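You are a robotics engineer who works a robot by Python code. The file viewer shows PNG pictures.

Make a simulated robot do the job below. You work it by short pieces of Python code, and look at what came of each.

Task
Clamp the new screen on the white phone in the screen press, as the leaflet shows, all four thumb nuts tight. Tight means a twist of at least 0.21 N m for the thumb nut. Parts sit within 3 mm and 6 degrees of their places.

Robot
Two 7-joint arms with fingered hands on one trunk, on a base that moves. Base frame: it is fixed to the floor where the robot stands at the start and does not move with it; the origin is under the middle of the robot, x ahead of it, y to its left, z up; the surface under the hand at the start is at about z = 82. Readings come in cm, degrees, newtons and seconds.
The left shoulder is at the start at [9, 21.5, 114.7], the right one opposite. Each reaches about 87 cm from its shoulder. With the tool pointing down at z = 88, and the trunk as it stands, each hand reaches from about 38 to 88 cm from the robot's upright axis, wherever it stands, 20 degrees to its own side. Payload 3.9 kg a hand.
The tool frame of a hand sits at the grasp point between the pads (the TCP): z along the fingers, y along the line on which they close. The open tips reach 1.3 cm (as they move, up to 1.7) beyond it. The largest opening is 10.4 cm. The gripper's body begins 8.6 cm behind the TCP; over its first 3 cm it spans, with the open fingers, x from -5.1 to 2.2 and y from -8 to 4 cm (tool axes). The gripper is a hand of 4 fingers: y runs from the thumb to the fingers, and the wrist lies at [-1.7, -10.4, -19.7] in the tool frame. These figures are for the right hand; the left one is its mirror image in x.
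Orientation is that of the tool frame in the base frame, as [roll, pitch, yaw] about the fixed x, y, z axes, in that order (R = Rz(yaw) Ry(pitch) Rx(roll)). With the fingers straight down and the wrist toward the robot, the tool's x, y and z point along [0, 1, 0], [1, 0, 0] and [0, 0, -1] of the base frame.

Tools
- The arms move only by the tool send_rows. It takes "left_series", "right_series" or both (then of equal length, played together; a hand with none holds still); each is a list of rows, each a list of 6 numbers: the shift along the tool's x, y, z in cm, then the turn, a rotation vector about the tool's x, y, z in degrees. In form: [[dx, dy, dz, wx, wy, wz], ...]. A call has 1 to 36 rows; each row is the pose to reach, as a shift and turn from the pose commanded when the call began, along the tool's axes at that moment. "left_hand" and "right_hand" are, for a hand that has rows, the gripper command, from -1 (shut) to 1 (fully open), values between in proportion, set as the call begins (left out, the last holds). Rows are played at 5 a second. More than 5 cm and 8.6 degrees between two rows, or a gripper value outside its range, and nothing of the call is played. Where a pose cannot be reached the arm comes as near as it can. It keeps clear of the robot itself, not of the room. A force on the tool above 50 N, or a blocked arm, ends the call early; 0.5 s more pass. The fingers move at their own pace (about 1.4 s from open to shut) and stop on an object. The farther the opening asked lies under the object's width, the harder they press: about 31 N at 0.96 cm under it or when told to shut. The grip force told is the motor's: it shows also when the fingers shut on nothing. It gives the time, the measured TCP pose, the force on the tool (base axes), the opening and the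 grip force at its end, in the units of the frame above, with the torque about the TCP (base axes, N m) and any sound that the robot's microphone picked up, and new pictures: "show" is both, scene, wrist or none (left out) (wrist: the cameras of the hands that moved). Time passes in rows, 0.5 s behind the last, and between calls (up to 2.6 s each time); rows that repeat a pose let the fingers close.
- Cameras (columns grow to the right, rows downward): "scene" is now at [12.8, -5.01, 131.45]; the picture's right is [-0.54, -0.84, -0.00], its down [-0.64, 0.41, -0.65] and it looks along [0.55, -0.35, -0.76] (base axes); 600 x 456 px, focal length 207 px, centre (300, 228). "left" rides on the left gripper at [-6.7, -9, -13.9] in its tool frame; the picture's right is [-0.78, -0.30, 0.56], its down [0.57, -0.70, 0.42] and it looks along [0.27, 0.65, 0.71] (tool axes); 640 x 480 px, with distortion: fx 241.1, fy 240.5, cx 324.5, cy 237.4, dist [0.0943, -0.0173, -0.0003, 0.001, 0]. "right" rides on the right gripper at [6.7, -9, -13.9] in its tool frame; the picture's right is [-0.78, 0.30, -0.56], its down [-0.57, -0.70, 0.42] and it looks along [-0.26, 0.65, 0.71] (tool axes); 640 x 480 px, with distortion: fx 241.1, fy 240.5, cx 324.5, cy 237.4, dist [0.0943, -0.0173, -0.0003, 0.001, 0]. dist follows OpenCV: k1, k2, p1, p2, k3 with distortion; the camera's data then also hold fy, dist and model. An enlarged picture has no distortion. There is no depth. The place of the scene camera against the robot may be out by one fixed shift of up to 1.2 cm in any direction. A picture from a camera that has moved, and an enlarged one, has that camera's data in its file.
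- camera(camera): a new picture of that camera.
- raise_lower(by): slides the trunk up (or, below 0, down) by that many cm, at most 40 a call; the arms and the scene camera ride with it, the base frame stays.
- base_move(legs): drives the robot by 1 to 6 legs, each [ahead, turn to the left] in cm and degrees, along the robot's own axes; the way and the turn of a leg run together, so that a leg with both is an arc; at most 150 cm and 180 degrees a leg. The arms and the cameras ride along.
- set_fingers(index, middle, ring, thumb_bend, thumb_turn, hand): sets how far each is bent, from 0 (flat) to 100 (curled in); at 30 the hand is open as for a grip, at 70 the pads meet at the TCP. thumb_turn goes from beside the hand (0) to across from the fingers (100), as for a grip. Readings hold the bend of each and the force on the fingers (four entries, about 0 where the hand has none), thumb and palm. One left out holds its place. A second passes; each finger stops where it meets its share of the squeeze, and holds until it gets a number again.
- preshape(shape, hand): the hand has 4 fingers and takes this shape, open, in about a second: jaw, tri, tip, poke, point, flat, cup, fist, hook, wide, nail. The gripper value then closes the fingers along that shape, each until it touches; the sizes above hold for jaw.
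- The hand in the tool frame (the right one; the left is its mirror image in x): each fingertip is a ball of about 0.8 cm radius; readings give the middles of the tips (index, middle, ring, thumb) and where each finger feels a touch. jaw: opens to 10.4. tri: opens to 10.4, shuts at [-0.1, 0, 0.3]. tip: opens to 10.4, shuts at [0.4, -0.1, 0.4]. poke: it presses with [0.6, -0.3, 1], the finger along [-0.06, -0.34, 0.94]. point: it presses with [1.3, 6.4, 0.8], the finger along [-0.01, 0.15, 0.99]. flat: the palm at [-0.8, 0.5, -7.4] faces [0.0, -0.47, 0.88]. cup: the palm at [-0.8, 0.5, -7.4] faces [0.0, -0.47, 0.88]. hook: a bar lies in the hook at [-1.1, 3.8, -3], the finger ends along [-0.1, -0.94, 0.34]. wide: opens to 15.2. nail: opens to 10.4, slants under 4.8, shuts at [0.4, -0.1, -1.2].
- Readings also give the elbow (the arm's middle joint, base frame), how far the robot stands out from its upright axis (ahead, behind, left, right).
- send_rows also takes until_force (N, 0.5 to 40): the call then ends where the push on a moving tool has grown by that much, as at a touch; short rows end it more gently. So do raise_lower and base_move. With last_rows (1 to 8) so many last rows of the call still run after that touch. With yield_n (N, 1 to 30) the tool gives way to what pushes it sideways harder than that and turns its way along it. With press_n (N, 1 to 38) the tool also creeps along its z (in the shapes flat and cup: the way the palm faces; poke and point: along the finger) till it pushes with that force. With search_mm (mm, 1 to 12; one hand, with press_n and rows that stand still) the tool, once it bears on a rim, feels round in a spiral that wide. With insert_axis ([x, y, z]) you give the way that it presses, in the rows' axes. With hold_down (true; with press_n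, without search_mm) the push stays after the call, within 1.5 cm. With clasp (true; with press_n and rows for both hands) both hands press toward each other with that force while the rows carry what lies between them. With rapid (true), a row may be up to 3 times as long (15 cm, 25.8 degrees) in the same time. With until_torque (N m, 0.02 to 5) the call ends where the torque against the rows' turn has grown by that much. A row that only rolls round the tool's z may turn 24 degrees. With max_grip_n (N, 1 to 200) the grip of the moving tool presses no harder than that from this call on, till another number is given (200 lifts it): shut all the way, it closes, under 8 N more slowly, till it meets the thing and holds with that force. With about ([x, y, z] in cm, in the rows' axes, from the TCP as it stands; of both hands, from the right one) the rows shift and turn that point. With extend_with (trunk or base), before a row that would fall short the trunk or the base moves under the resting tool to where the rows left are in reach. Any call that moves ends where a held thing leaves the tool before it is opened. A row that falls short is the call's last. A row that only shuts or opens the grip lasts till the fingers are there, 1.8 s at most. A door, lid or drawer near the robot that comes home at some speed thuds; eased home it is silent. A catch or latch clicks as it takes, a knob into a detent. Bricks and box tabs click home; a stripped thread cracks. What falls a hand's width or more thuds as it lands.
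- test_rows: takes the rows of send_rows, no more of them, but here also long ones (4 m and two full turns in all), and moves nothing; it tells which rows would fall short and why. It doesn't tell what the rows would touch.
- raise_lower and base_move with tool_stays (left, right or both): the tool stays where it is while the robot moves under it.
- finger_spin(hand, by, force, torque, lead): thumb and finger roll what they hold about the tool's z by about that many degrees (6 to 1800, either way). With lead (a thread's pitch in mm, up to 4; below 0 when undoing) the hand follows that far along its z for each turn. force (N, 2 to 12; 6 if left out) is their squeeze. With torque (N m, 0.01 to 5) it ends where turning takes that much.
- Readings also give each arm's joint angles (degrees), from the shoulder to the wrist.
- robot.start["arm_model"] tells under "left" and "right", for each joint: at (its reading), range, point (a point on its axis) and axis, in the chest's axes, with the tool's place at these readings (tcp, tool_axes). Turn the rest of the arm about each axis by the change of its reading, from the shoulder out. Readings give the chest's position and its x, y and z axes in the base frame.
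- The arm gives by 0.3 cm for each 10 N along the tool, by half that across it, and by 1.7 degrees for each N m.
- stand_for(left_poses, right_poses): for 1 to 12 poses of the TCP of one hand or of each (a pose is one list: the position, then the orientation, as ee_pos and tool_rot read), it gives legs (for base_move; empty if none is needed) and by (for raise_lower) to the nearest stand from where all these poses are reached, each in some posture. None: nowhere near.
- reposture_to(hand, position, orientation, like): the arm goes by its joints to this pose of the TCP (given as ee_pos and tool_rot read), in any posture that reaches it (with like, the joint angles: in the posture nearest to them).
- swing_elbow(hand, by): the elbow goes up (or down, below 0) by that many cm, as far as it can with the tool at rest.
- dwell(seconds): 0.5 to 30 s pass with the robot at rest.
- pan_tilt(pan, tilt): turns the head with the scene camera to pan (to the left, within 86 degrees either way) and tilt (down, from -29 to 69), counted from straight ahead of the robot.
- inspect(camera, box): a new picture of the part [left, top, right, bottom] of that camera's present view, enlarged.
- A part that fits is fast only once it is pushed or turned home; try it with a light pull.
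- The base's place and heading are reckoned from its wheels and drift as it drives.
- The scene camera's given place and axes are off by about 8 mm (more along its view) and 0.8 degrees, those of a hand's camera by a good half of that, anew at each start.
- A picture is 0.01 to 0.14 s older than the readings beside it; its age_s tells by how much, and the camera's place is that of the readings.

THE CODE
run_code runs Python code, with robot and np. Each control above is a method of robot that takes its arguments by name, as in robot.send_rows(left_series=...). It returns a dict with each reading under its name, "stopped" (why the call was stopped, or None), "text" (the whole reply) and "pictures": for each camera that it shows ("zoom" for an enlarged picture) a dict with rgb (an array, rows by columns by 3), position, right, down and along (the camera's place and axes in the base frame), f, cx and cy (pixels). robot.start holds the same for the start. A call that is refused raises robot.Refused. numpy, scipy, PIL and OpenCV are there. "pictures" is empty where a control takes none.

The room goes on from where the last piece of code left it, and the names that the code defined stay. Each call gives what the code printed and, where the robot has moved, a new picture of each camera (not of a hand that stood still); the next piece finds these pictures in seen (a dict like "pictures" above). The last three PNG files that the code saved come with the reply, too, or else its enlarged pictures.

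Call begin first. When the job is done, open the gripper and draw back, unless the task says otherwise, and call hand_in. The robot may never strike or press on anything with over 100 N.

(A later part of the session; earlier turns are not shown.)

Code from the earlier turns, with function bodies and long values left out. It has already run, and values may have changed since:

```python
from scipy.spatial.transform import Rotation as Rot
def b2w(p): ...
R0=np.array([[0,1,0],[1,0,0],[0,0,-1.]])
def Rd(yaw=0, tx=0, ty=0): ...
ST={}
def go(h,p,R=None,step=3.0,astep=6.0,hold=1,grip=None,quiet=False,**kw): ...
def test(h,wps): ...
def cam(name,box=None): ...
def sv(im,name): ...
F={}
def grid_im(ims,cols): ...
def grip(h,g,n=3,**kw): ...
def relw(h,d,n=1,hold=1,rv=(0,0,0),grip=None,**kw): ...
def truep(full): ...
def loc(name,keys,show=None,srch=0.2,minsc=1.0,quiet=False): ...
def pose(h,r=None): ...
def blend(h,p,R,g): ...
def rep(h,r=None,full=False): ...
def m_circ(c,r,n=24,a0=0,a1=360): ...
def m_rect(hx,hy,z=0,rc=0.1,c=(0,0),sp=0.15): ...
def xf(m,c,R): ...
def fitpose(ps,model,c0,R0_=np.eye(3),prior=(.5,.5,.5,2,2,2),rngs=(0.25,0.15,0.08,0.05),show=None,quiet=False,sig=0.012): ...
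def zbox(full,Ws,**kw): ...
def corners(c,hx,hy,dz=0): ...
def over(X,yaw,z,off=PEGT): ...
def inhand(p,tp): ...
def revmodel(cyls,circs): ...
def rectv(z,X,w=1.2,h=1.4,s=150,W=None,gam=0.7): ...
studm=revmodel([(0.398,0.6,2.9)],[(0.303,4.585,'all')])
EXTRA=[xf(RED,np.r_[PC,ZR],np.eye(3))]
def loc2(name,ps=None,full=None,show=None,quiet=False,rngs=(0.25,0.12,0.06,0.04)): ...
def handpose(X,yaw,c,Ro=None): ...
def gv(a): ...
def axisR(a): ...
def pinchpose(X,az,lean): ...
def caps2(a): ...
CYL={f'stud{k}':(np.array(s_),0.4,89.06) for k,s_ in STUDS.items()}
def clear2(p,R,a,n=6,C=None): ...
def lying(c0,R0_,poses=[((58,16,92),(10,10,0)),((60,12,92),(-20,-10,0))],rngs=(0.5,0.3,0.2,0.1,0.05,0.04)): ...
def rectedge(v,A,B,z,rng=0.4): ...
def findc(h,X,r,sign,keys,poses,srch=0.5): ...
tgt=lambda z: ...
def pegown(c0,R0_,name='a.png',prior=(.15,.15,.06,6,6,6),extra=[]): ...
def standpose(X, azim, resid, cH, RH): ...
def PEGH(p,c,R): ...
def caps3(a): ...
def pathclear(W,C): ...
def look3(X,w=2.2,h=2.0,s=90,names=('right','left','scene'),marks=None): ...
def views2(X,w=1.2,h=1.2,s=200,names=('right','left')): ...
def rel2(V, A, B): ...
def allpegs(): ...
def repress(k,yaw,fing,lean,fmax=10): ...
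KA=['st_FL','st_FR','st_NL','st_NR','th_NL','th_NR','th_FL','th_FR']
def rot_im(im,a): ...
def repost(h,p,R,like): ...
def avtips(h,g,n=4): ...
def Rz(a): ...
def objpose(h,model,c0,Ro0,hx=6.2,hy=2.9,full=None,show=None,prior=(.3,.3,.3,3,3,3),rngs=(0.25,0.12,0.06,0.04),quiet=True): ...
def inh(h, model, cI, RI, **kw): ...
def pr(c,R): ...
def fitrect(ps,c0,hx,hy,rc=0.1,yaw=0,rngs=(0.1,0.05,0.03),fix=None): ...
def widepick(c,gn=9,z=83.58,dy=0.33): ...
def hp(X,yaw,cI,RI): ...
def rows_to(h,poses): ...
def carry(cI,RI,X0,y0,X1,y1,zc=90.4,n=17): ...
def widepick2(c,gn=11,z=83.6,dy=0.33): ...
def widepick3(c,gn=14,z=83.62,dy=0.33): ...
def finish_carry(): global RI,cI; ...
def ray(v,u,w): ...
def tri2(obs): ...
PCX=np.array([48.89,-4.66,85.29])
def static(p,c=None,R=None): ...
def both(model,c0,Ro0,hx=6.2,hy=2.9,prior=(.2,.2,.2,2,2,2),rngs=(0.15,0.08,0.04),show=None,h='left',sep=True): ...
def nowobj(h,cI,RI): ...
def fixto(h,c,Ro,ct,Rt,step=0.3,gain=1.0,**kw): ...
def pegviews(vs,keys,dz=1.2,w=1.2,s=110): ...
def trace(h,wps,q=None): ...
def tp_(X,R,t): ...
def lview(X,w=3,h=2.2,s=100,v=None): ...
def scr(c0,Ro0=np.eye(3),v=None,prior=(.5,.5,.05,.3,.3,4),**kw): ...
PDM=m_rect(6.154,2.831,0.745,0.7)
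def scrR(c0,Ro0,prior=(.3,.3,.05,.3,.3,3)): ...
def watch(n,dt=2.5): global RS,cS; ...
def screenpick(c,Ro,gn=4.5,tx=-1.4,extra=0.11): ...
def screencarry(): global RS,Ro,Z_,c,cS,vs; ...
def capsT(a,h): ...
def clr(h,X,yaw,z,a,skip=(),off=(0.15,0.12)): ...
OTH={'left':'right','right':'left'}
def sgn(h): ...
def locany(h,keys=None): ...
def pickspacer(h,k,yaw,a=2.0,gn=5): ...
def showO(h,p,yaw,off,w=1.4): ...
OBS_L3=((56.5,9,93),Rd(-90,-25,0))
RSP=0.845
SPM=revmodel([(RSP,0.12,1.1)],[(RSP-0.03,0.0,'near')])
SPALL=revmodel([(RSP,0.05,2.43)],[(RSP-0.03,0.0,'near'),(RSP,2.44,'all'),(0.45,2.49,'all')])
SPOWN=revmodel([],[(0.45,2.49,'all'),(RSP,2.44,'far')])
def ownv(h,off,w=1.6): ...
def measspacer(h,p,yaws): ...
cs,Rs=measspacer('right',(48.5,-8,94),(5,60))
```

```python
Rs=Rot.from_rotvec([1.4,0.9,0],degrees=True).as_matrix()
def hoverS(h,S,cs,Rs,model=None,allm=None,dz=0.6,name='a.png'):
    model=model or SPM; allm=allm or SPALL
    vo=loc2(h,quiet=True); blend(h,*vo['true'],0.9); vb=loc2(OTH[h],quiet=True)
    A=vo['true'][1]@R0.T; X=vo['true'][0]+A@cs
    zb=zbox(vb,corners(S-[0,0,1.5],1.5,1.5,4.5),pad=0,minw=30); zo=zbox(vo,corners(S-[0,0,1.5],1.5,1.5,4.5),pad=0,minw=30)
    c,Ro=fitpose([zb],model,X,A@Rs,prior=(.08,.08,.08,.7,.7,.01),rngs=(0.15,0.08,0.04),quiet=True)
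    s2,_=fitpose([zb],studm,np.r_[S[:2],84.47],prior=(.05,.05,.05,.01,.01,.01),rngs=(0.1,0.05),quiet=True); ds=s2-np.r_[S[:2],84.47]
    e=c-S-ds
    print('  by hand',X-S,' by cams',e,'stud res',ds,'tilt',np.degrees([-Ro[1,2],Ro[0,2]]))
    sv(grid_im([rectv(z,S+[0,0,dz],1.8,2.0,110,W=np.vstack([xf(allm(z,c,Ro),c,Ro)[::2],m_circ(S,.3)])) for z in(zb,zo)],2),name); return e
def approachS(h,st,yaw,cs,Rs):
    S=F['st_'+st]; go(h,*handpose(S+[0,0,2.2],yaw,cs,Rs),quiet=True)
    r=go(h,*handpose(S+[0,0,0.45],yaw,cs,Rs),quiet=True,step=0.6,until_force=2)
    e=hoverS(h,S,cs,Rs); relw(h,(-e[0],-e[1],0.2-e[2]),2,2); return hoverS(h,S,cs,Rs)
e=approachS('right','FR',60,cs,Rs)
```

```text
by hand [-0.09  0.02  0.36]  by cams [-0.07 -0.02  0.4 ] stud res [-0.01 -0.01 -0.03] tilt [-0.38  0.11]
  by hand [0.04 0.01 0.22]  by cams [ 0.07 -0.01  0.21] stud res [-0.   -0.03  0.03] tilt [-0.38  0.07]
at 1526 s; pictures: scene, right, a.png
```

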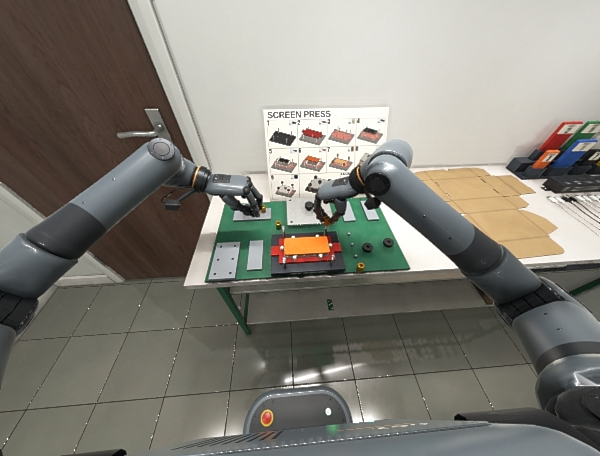

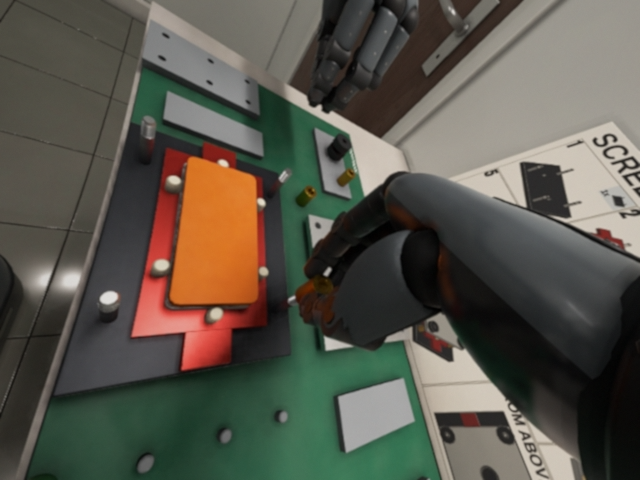

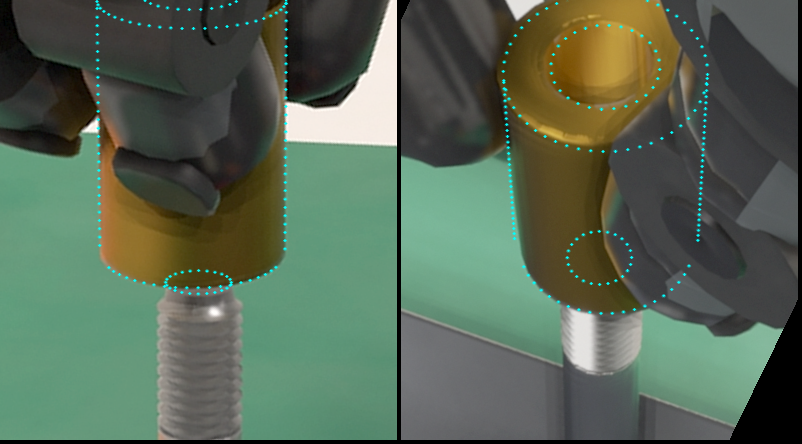

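```python
def slideS(h,st,e,cs,zrel=87.1,a_open=1.95):
    S=F['st_'+st]; relw(h,(-e[0]*0.8,-e[1]*0.8,0),1,1)
    r=relw(h,(0,0,-e[2]-0.6),12,0,until_force=1.5); print('  entry',r['stopped'] is not None,round(pose(h)[0][2]+cs[2]-S[2],2),b2w(ST[h+'_ft_force']))
    if r['stopped'] and pose(h)[0][2]+cs[2]-S[2]>-0.3: return False
    for it in range(5):
        d=pose(h)[0][2]-zrel
        if d<0.05: break
        r=relw(h,(0,0,-d),int(min(30,d/0.15+1)),0,until_force=2.0)
        if r['stopped']:
            grip(h,None,3); f=b2w(ST[h+'_mean force']); print('  stop at',pose(h)[0],f,ST.get(h+'_touch'))
            relw(h,(f[0]*0.04,f[1]*0.04,0),1,1)
    p=pose(h)[0]; print('  release at',p,'bottom',p[2]+cs[2]-84.47)
    if p[2]+cs[2]>87.5: return False
    grip(h,gv(a_open),6); print('  ',ST.get(h+'_touch'),ST[h+'_mean force'])
    r=relw(h,(0,0,91.2-p[2]),12,0,until_force=2)
    if r['stopped']: rep(h,r); return False
    relw(h,(0,0,2),2,1)
    vs=[loc2(n,quiet=True) for n in(OTH[h],h)]; B=np.r_[S[:2],84.47]
    zs=[zbox(v,corners(B-[0,0,.3],1.5,1.5,5),pad=0,minw=30) for v in vs]
    sv(grid_im([rectv(z,B+[0,0,2.2],1.8,2.8,80,W=xf(SPALL(z,B,np.eye(3)),B,np.eye(3))[::3]) for z in zs],2),'c.png'); return True
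print(slideS('right','FR',e,cs))
```

```text
entry False -0.59 [-0.45 -0.73 -1.9 ]
  release at [ 54.15 -10.98  87.11] bottom 0.466110476593272
   None [0.19, 0.04, 0.11]
True
at 1540 s; pictures: scene, right, c.png
```

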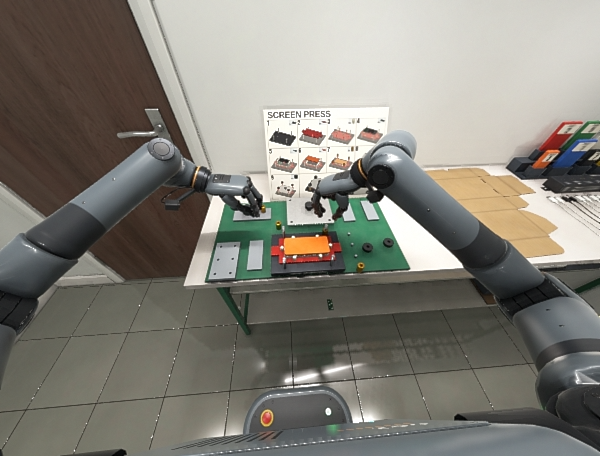

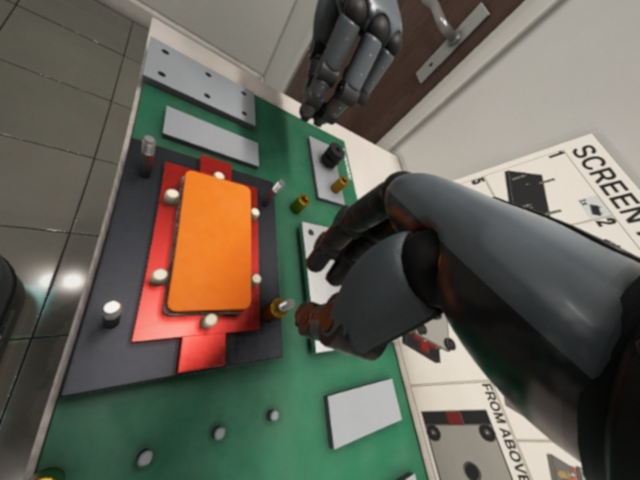

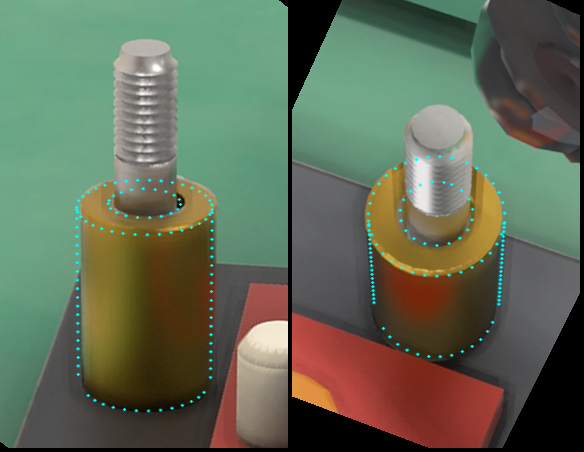

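```python
CYL.pop('sp4'); CYL['spFR']=(F['st_FR'][:2],0.85,86.97)
ok=pickspacer('right','sp3',55)
if ok:
    cs,Rs=measspacer('right',(48.5,-8,94),(5,65))
```

```text
fit [ 42.37 -18.69  82.89] rot [-0.38  1.09  0.  ] inl 269 / 317 sd [0.01 0.01 0.02 0.14 0.17 0.01]
  grip [[0.37, 0.83, 0.43], [-0.7, 0.53, 0.47], None, [0.12, -0.83, 0.26]] [2.2, 2.7, 0.0, 0.0, 3.7, 0.0] [-0.02, -0.08, 0.12]
  held [[0.35, 0.86, 0.46], [-0.65, 0.54, 0.38], None, [0.0, -0.73, 0.28]] [1.9, 3.1, 0.0, 0.0, 3.7, 0.0]
  fit [ 0.03 -0.07 -2.21] rot [0.67 2.72 0.  ] inl 161 / 172 sd [0.01 0.01 0.01 0.76 0.58 0.01]
  fit [ 0.04 -0.07 -2.21] rot [1.23 2.08 0.02] inl 243 / 260 sd [0.01 0.01 0.   0.24 0.22 0.01]
   [[0.31, 0.69, 0.36], [-0.74, 0.58, 0.37], None, [0.02, -0.76, 0.26]] [2.1, 2.5, 0.0, 0.1, 3.5, 0.0]
at 1558 s; pictures: scene, right, a.png, b.png
```

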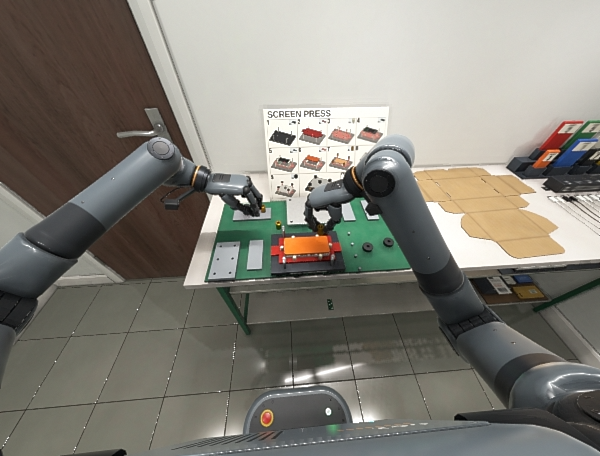

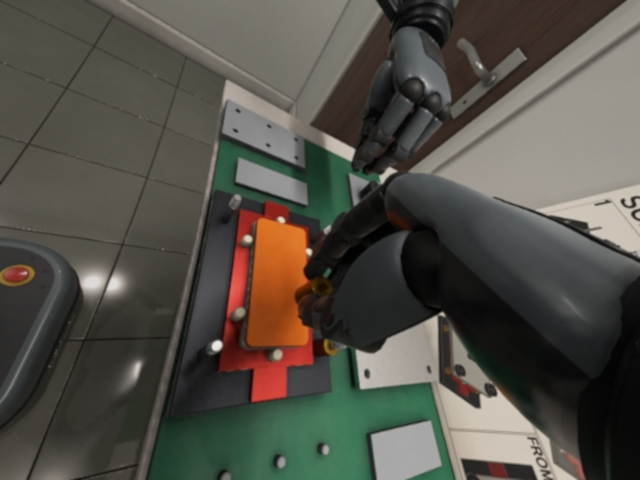

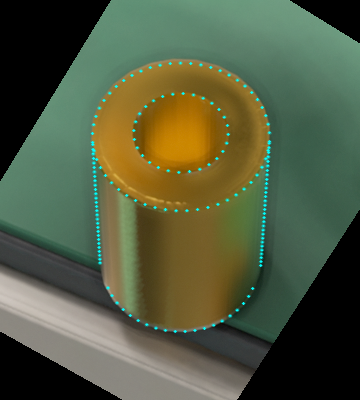

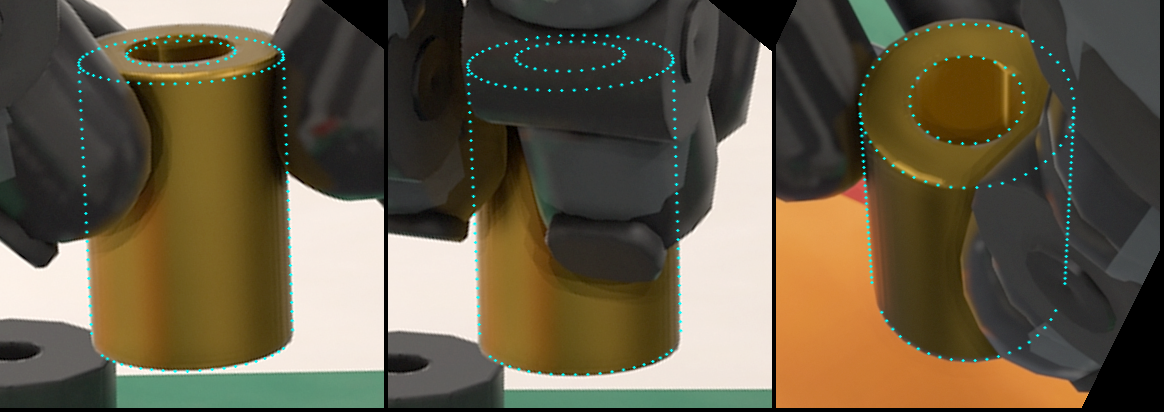

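```python
CYL.pop('sp3')
print([ (z,clr('right',F['st_NR'],110,z,1.95,('studNR',))) for z in(87.1,87.25,87.4)])
e=approachS('right','NR',110,cs,Rs)
if np.abs(e[:2]).max()<0.13: print(slideS('right','NR',e,cs,zrel=87.25))
```

```text
[(87.1, (0.42, 'mid', 'rh_NR')), (87.25, (0.44, 'mid', 'rh_NR')), (87.4, (0.47, 'mid', 'rh_NR'))]
  by hand [ 0.02 -0.02  0.46]  by cams [0.03 0.   0.44] stud res [-0.01 -0.01 -0.03] tilt [ 0.05 -0.11]
  by hand [-0.02 -0.02  0.23]  by cams [-0.02 -0.    0.22] stud res [-0.01 -0.01 -0.02] tilt [-0.14 -0.14]
  entry False -0.58 [ 0.38 -0.38 -0.2 ]
  release at [ 43.44 -11.01  87.25] bottom 0.5749369652209992
   None [-0.01, 0.03, -0.23]
True
at 1576 s; pictures: scene, right, a.png, c.png
```

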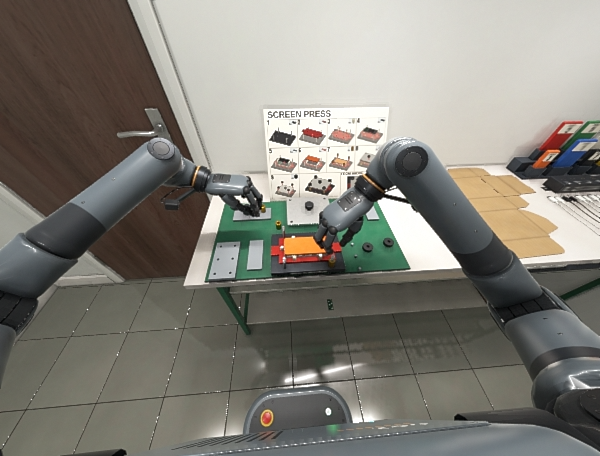

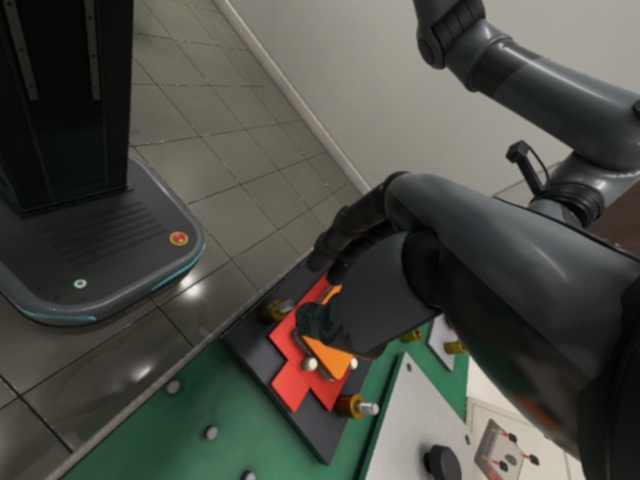

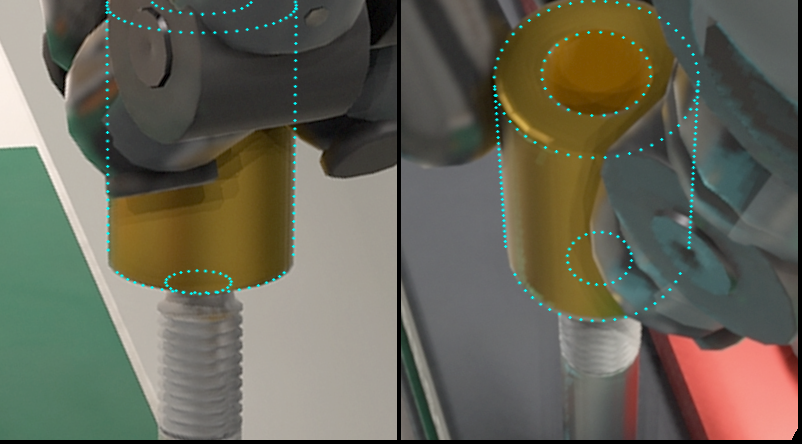

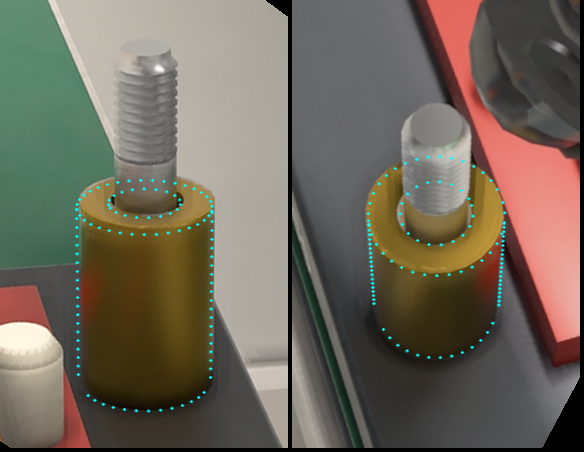

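```python
CYL['spNR']=(F['st_NR'][:2],0.85,86.97)
OBS_R3=((56.5,-19,93),Rd(90,-25,0)); relw('right',(0,0,3),2,0)
go('right',(54,-20,96),Rd(90,-10,0),quiet=True,grip=-1,max_grip_n=5); go('right',*OBS_R3,quiet=True)
for dz in(-0.2,0.0):
    print([(y,)+clr('left',F['sp2'],y,F['sp2'][2]+dz,1.95,('sp2',)) for y in(-35,-25,-20,-15,-10,-5,0,5)])
go('left',(56,10,96),Rd(-60),quiet=True)
print(test('left',[over(F['sp2'],-15,93,(0,0)),over(F['sp2'],-15,85.2,(0,0)),over(F['sp2'],-15,93,(0,0)),((48.5,-1,94),Rd(-5)),((48.5,-1,94),Rd(-60)),over(F['st_FL'],-60,87,(0,0)),over(F['st_FL'],-60,93,(0,0)),over(F['sp1'],-20,93,(0,0)),over(F['sp1'],-20,86,(0,0)),over(F['sp1'],-20,93,(0,0)),((48.5,-1,94),Rd(-5)),over(F['st_NL'],-110,93,(0,0)),over(F['st_NL'],-110,87,(0,0))]).split('\n')[0])
```

```text
[(-35, 0.09, 'idx', 'top'), (-25, 0.28, 'idx', 'top'), (-20, 0.39, 'idx', 'top'), (-15, 0.51, 'idx', 'top'), (-10, 0.65, 'idx', 'top'), (-5, 0.47, 'th3', 'studFL'), (0, 0.21, 'th3', 'studFL'), (5, -0.0, 'th3', 'studFL')]
[(-35, 0.16, 'idx', 'top'), (-25, 0.33, 'idx', 'top'), (-20, 0.44, 'idx', 'top'), (-15, 0.56, 'idx', 'top'), (-10, 0.69, 'idx', 'top'), (-5, 0.57, 'th3', 'studFL'), (0, 0.32, 'th3', 'studFL'), (5, 0.13, 'th3', 'studFL')]
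every row is in reach
at 1582 s; pictures: scene, right, left
```

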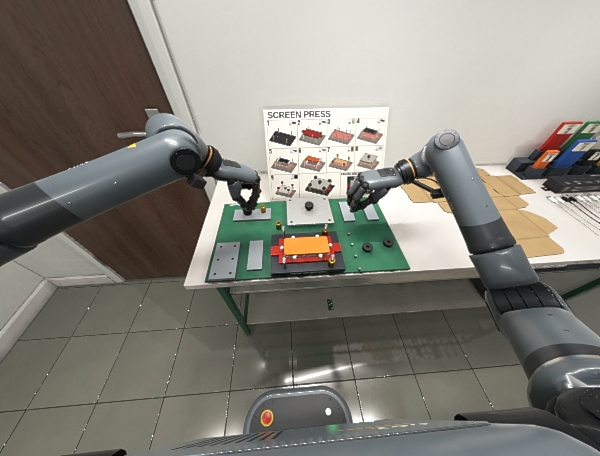

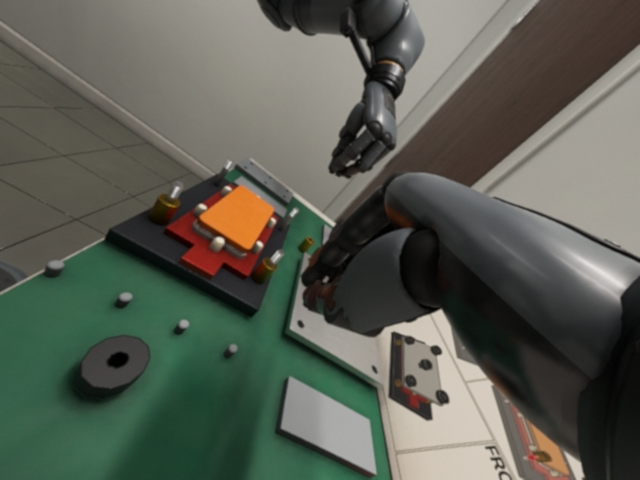

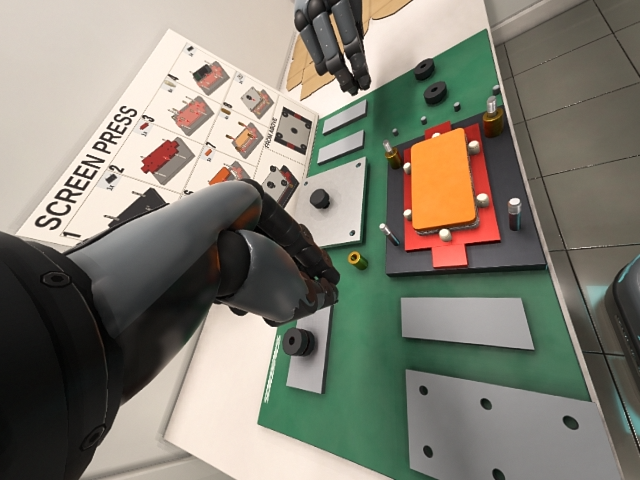

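```python
ok=pickspacer('left','sp2',-13,a=1.98)
if ok:
    cs,Rs=measspacer('left',(48.5,-1.5,94),(-5,-65))
```

```text
fit [59.41  3.19 82.93] rot [-0.13  0.54 -0.  ] inl 272 / 318 sd [0.01 0.01 0.02 0.14 0.18 0.01]
  grip [[-0.47, 0.76, 0.41], [0.54, 0.85, 0.38], None, [0.08, -0.56, 0.25]] [2.4, 2.6, 0.0, 0.0, 4.3, 0.0] [-0.02, 0.05, 0.07]
  held [[-0.47, 0.82, 0.41], [0.55, 0.77, 0.41], None, [0.06, -0.66, 0.3]] [2.5, 2.3, 0.0, 0.0, 3.8, 0.0]
  fit [ 0.13  0.15 -2.24] rot [-1.86  2.1   0.  ] inl 168 / 169 sd [0.01 0.01 0.01 0.7  0.6  0.01]
  fit [ 0.14  0.16 -2.24] rot [-0.77  1.21  0.01] inl 235 / 255 sd [0.01 0.01 0.   0.27 0.27 0.01]
   [[-0.38, 0.78, 0.36], [0.54, 0.81, 0.43], None, [0.06, -0.64, 0.31]] [2.5, 2.1, 0.1, 0.0, 3.6, 0.0]
at 1600 s; pictures: scene, left, a.png, b.png
```

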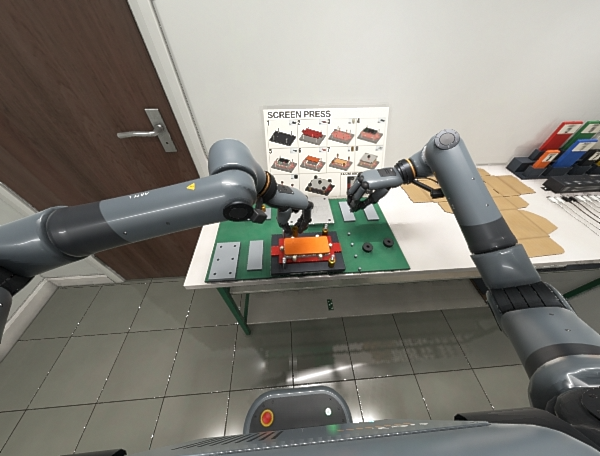

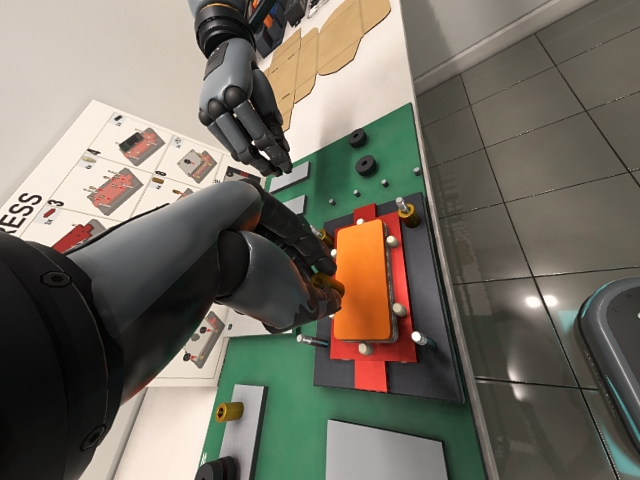

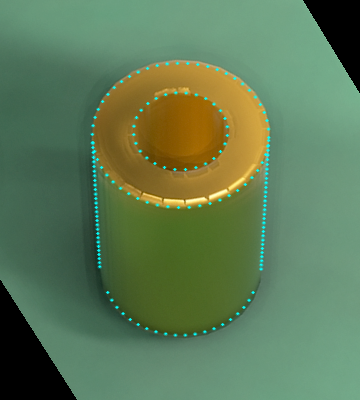

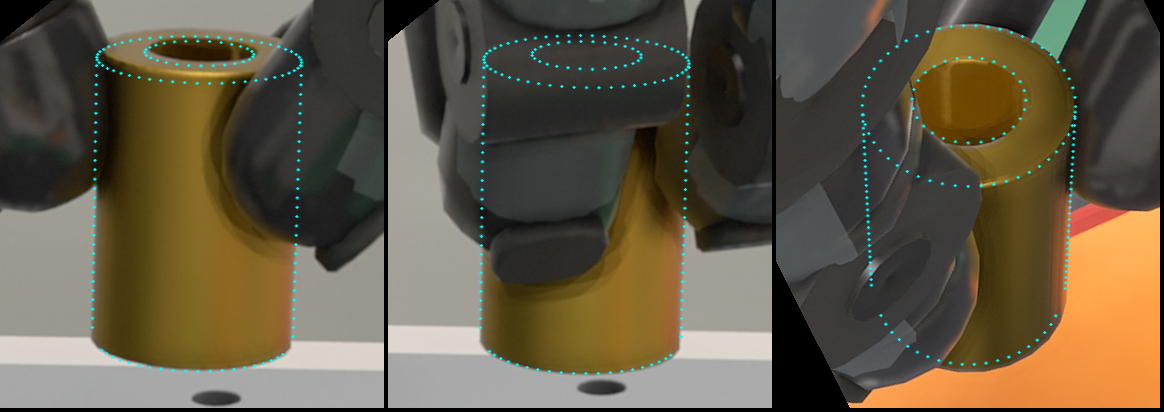

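```python
CYL.pop('sp2')
e=approachS('left','FL',-60,cs,Rs)
if np.abs(e[:2]).max()<0.13: print(slideS('left','FL',e,cs,zrel=87.15))
```

```text
by hand [-0.09  0.07  0.42]  by cams [-0.08  0.09  0.4 ] stud res [-0.01  0.01 -0.04] tilt [0.05 0.45]
  by hand [ 0.02 -0.03  0.21]  by cams [ 0.04 -0.    0.2 ] stud res [-0.01  0.   -0.06] tilt [0.15 0.32]
  entry False -0.61 [-0.47 -0.95 -0.4 ]
  release at [54.08  1.55 87.14] bottom 0.43589096712565834
   None [-0.05, 0.16, 0.09]
True
at 1618 s; pictures: scene, left, a.png, c.png
```

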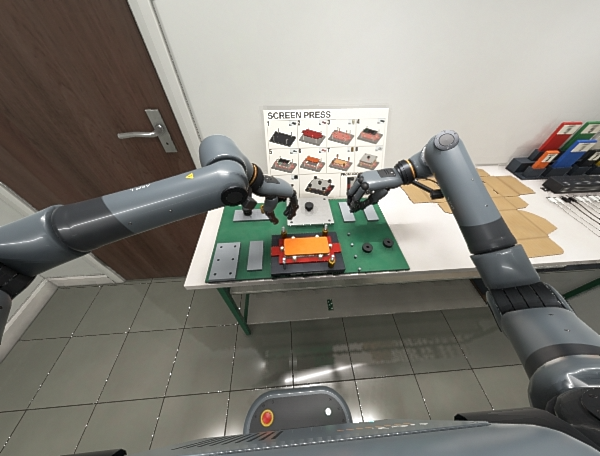

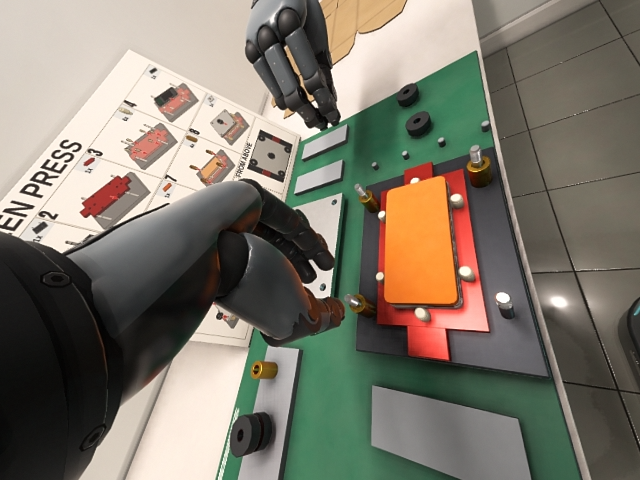

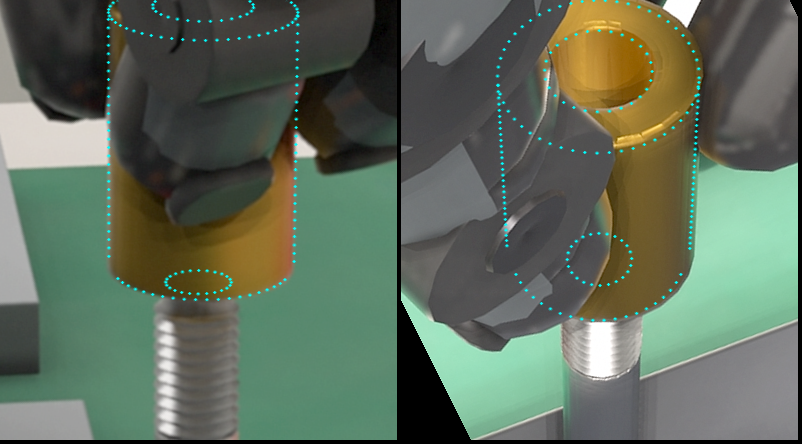

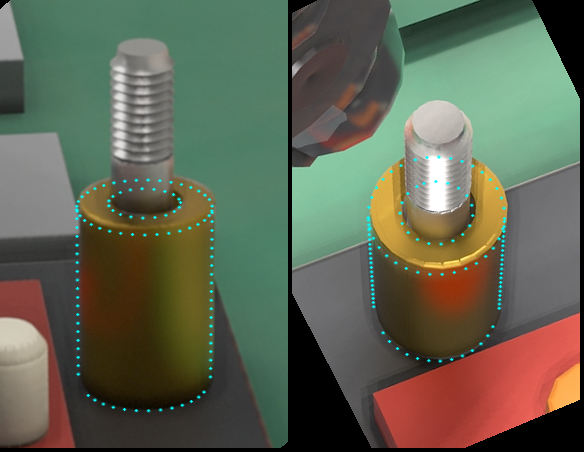

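```python
CYL['spFL']=(F['st_FL'][:2],0.85,86.97)
def locany(h,keys=None):
    p=pose(h)[0]
    if p[0]>62 and h=='left': return loc(h,keys or KA,quiet=True)
    try: return loc2(h,quiet=True)
    except Exception as e: return loc(h,keys or KA,quiet=True)
ok=pickspacer('left','sp1',-20,a=2.0)
if ok:
    cs,Rs=measspacer('left',(48.5,-1.5,94),(-5,-65))
```

```text
fit [66.74  8.34 83.76] rot [-0.01  0.36  0.  ] inl 272 / 319 sd [0.01 0.   0.02 0.13 0.19 0.01]
  grip [[-0.42, 0.59, 0.36], [0.58, 0.68, 0.35], None, [0.02, -0.69, 0.17]] [2.1, 1.5, 0.0, 0.1, 3.3, 0.0] [0.18, -0.04, -0.03]
  held [[-0.39, 0.57, 0.42], [0.56, 0.75, 0.48], None, [0.04, -0.64, 0.22]] [2.3, 1.6, 0.1, 0.1, 3.4, 0.0]
  fit [ 0.04  0.25 -2.22] rot [-2.2   0.87  0.  ] inl 157 / 167 sd [0.01 0.01 0.01 0.73 0.61 0.01]
  fit [ 0.06  0.26 -2.22] rot [-0.63 -0.77 -0.02] inl 204 / 256 sd [0.01 0.01 0.   0.24 0.23 0.01]
   [[-0.39, 0.68, 0.36], [0.65, 0.8, 0.21], None, [0.03, -0.71, 0.19]] [2.8, 1.8, 0.1, 0.0, 4.1, 0.0]
at 1635 s; pictures: scene, left, a.png, b.png
```

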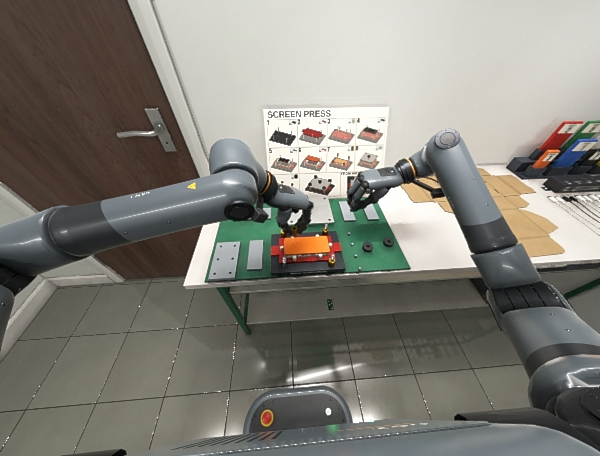

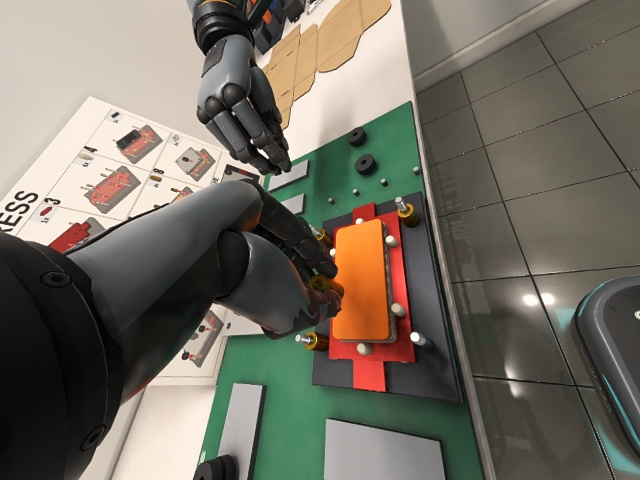

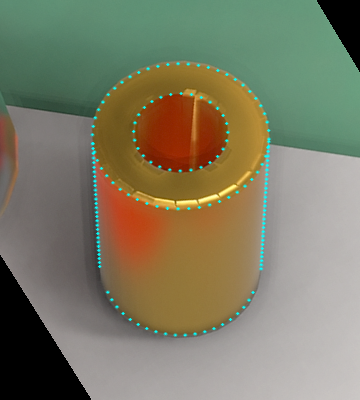

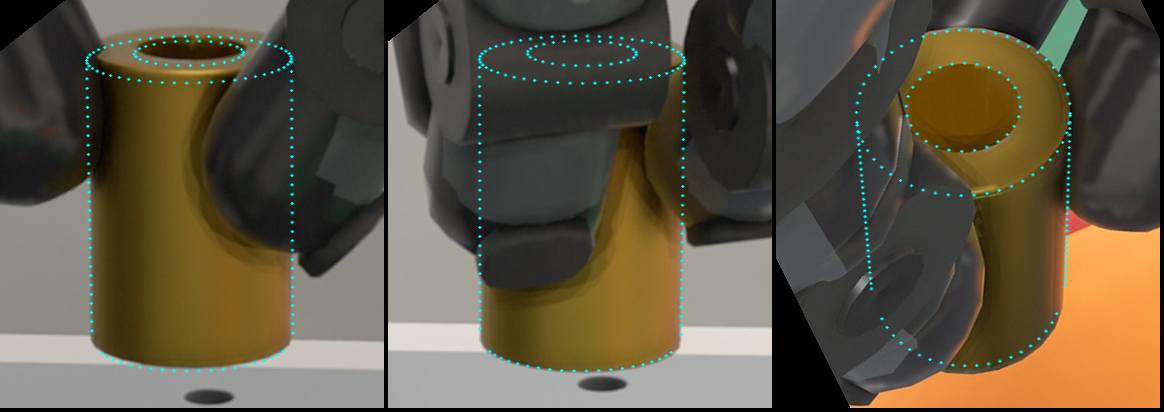

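```python
CYL.pop('sp1'); cs=np.array([0.03,0.22,-2.22]); Rs=Rot.from_rotvec([-1.4,0.1,0],degrees=True).as_matrix()
e=approachS('left','NL',-110,cs,Rs)
if np.abs(e[:2]).max()<0.13: print(slideS('left','NL',e,cs,zrel=87.25))
```

```text
by hand [-0.07  0.02  0.26]  by cams [-0.06  0.11  0.37] stud res [-0.    0.01 -0.01] tilt [-0.28 -0.37]
  by hand [-0.06 -0.06  0.15]  by cams [-0.05  0.02  0.19] stud res [-0.01  0.01  0.01] tilt [-0.   -0.37]
  entry False -0.66 [-0.71  0.14 -0.2 ]
  release at [43.24  1.58 87.24] bottom 0.5520000000000067
   None [-0.16, -0.03, 0.01]
True
at 1653 s; pictures: scene, left, a.png, c.png
```

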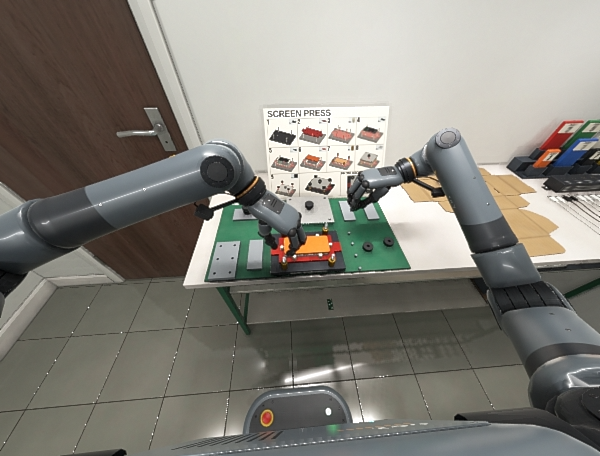

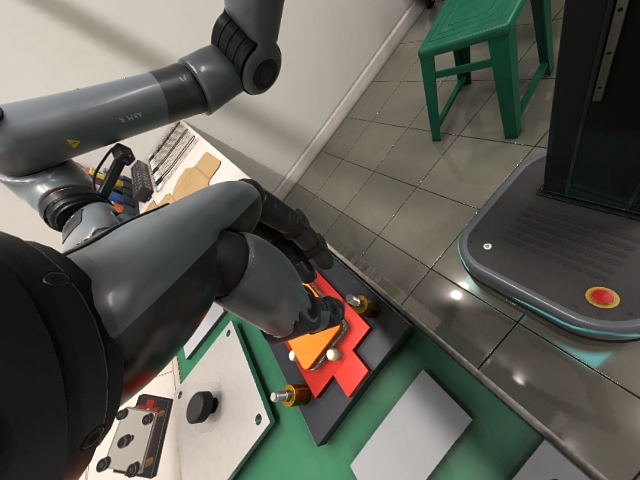

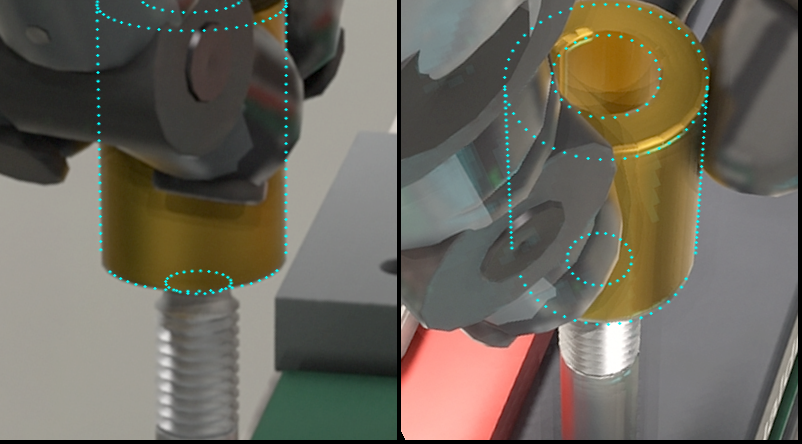

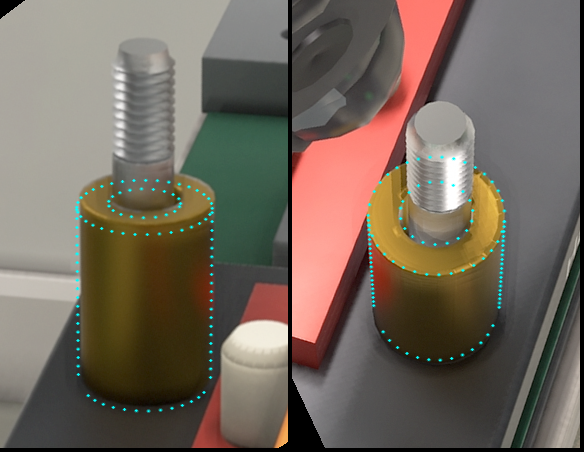

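```python
CYL['spNL']=(F['st_NL'][:2],0.85,86.97)
OBS_R4=((51,-25,95),Rd(80,-30,0)); go('right',(54,-24,96),Rd(85,-28,0),quiet=True)
go('left',(50,2,96),Rd(-60),quiet=True); go('left',(57,4,91.5),Rd(-25,-28,0),quiet=True)
v1=loc2('left'); blend('left',*v1['true'],0.8)
KNC=np.array([65.9,-7.165,84.51])
zk=zbox(v1,corners(KNC-[0,0,.5],2.2,2.2,3.6),pad=0,minw=30)
W_=np.vstack([m_circ(KNC+[0,0,z_],r_,40) for z_,r_ in[(2.6,1.28),(2.45,1.45),(1.4,1.45),(0,0.8)]])
sv(rectv(zk,KNC+[0,0,1.3],2.4,2.2,160,W=W_,gam=0.5),'a.png')
HOLES=np.array([(-5.4,6.2),(-5.4,-6.2),(5.4,6.2),(5.4,-6.2)])
zt=[zbox(v1,corners(KNC+[x_,y_,-0.9],1.8,1.8,1),pad=0,minw=30) for x_,y_ in HOLES]
go('left',(60,2,95),Rd(0,5,0),quiet=True); v2=loc2('left'); blend('left',*v2['true'],0.8)
zt+=[zbox(v2,corners(KNC+[x_,y_,-0.9],1.8,1.8,1),pad=0,minw=30) for x_,y_ in HOLES]
tr=fitrect(zt,KNC,6.6,7.4,0.2,rngs=(0.25,0.12,0.05))
TPM=np.vstack([m_circ((x_,y_,0.8),0.465,30) for x_,y_ in HOLES]+[m_rect(tr[3],tr[4],0.8,0.15)])
cT,RT=fitpose(zt,TPM,KNC-[0,0,0.8],prior=(.2,.2,.05,.2,.2,2),rngs=(0.12,0.06,0.04),show='b.png')
```

```text
loc2 left adj [-0.07  0.03  0.07 -0.09  0.13 -0.03] inl 535 / 1070 [57.03  4.   91.59] [-24.95 -27.86  -0.26]
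  loc2 left adj [-0.04 -0.   -0.04 -0.04 -0.04  0.11] inl 498 / 792 [60.02  2.05 94.98] [-0.2   4.98 -0.02]
  rect [65.95, -7.222, 84.39, 6.627, 7.529, 0.019] inl 393 / 434
  fit [65.95 -7.23 83.59] rot [0.06 0.03 0.04] inl 566 / 667 sd [0.   0.   0.   0.03 0.02 0.02]
at 1661 s; pictures: scene, right, left, a.png, b.png
```

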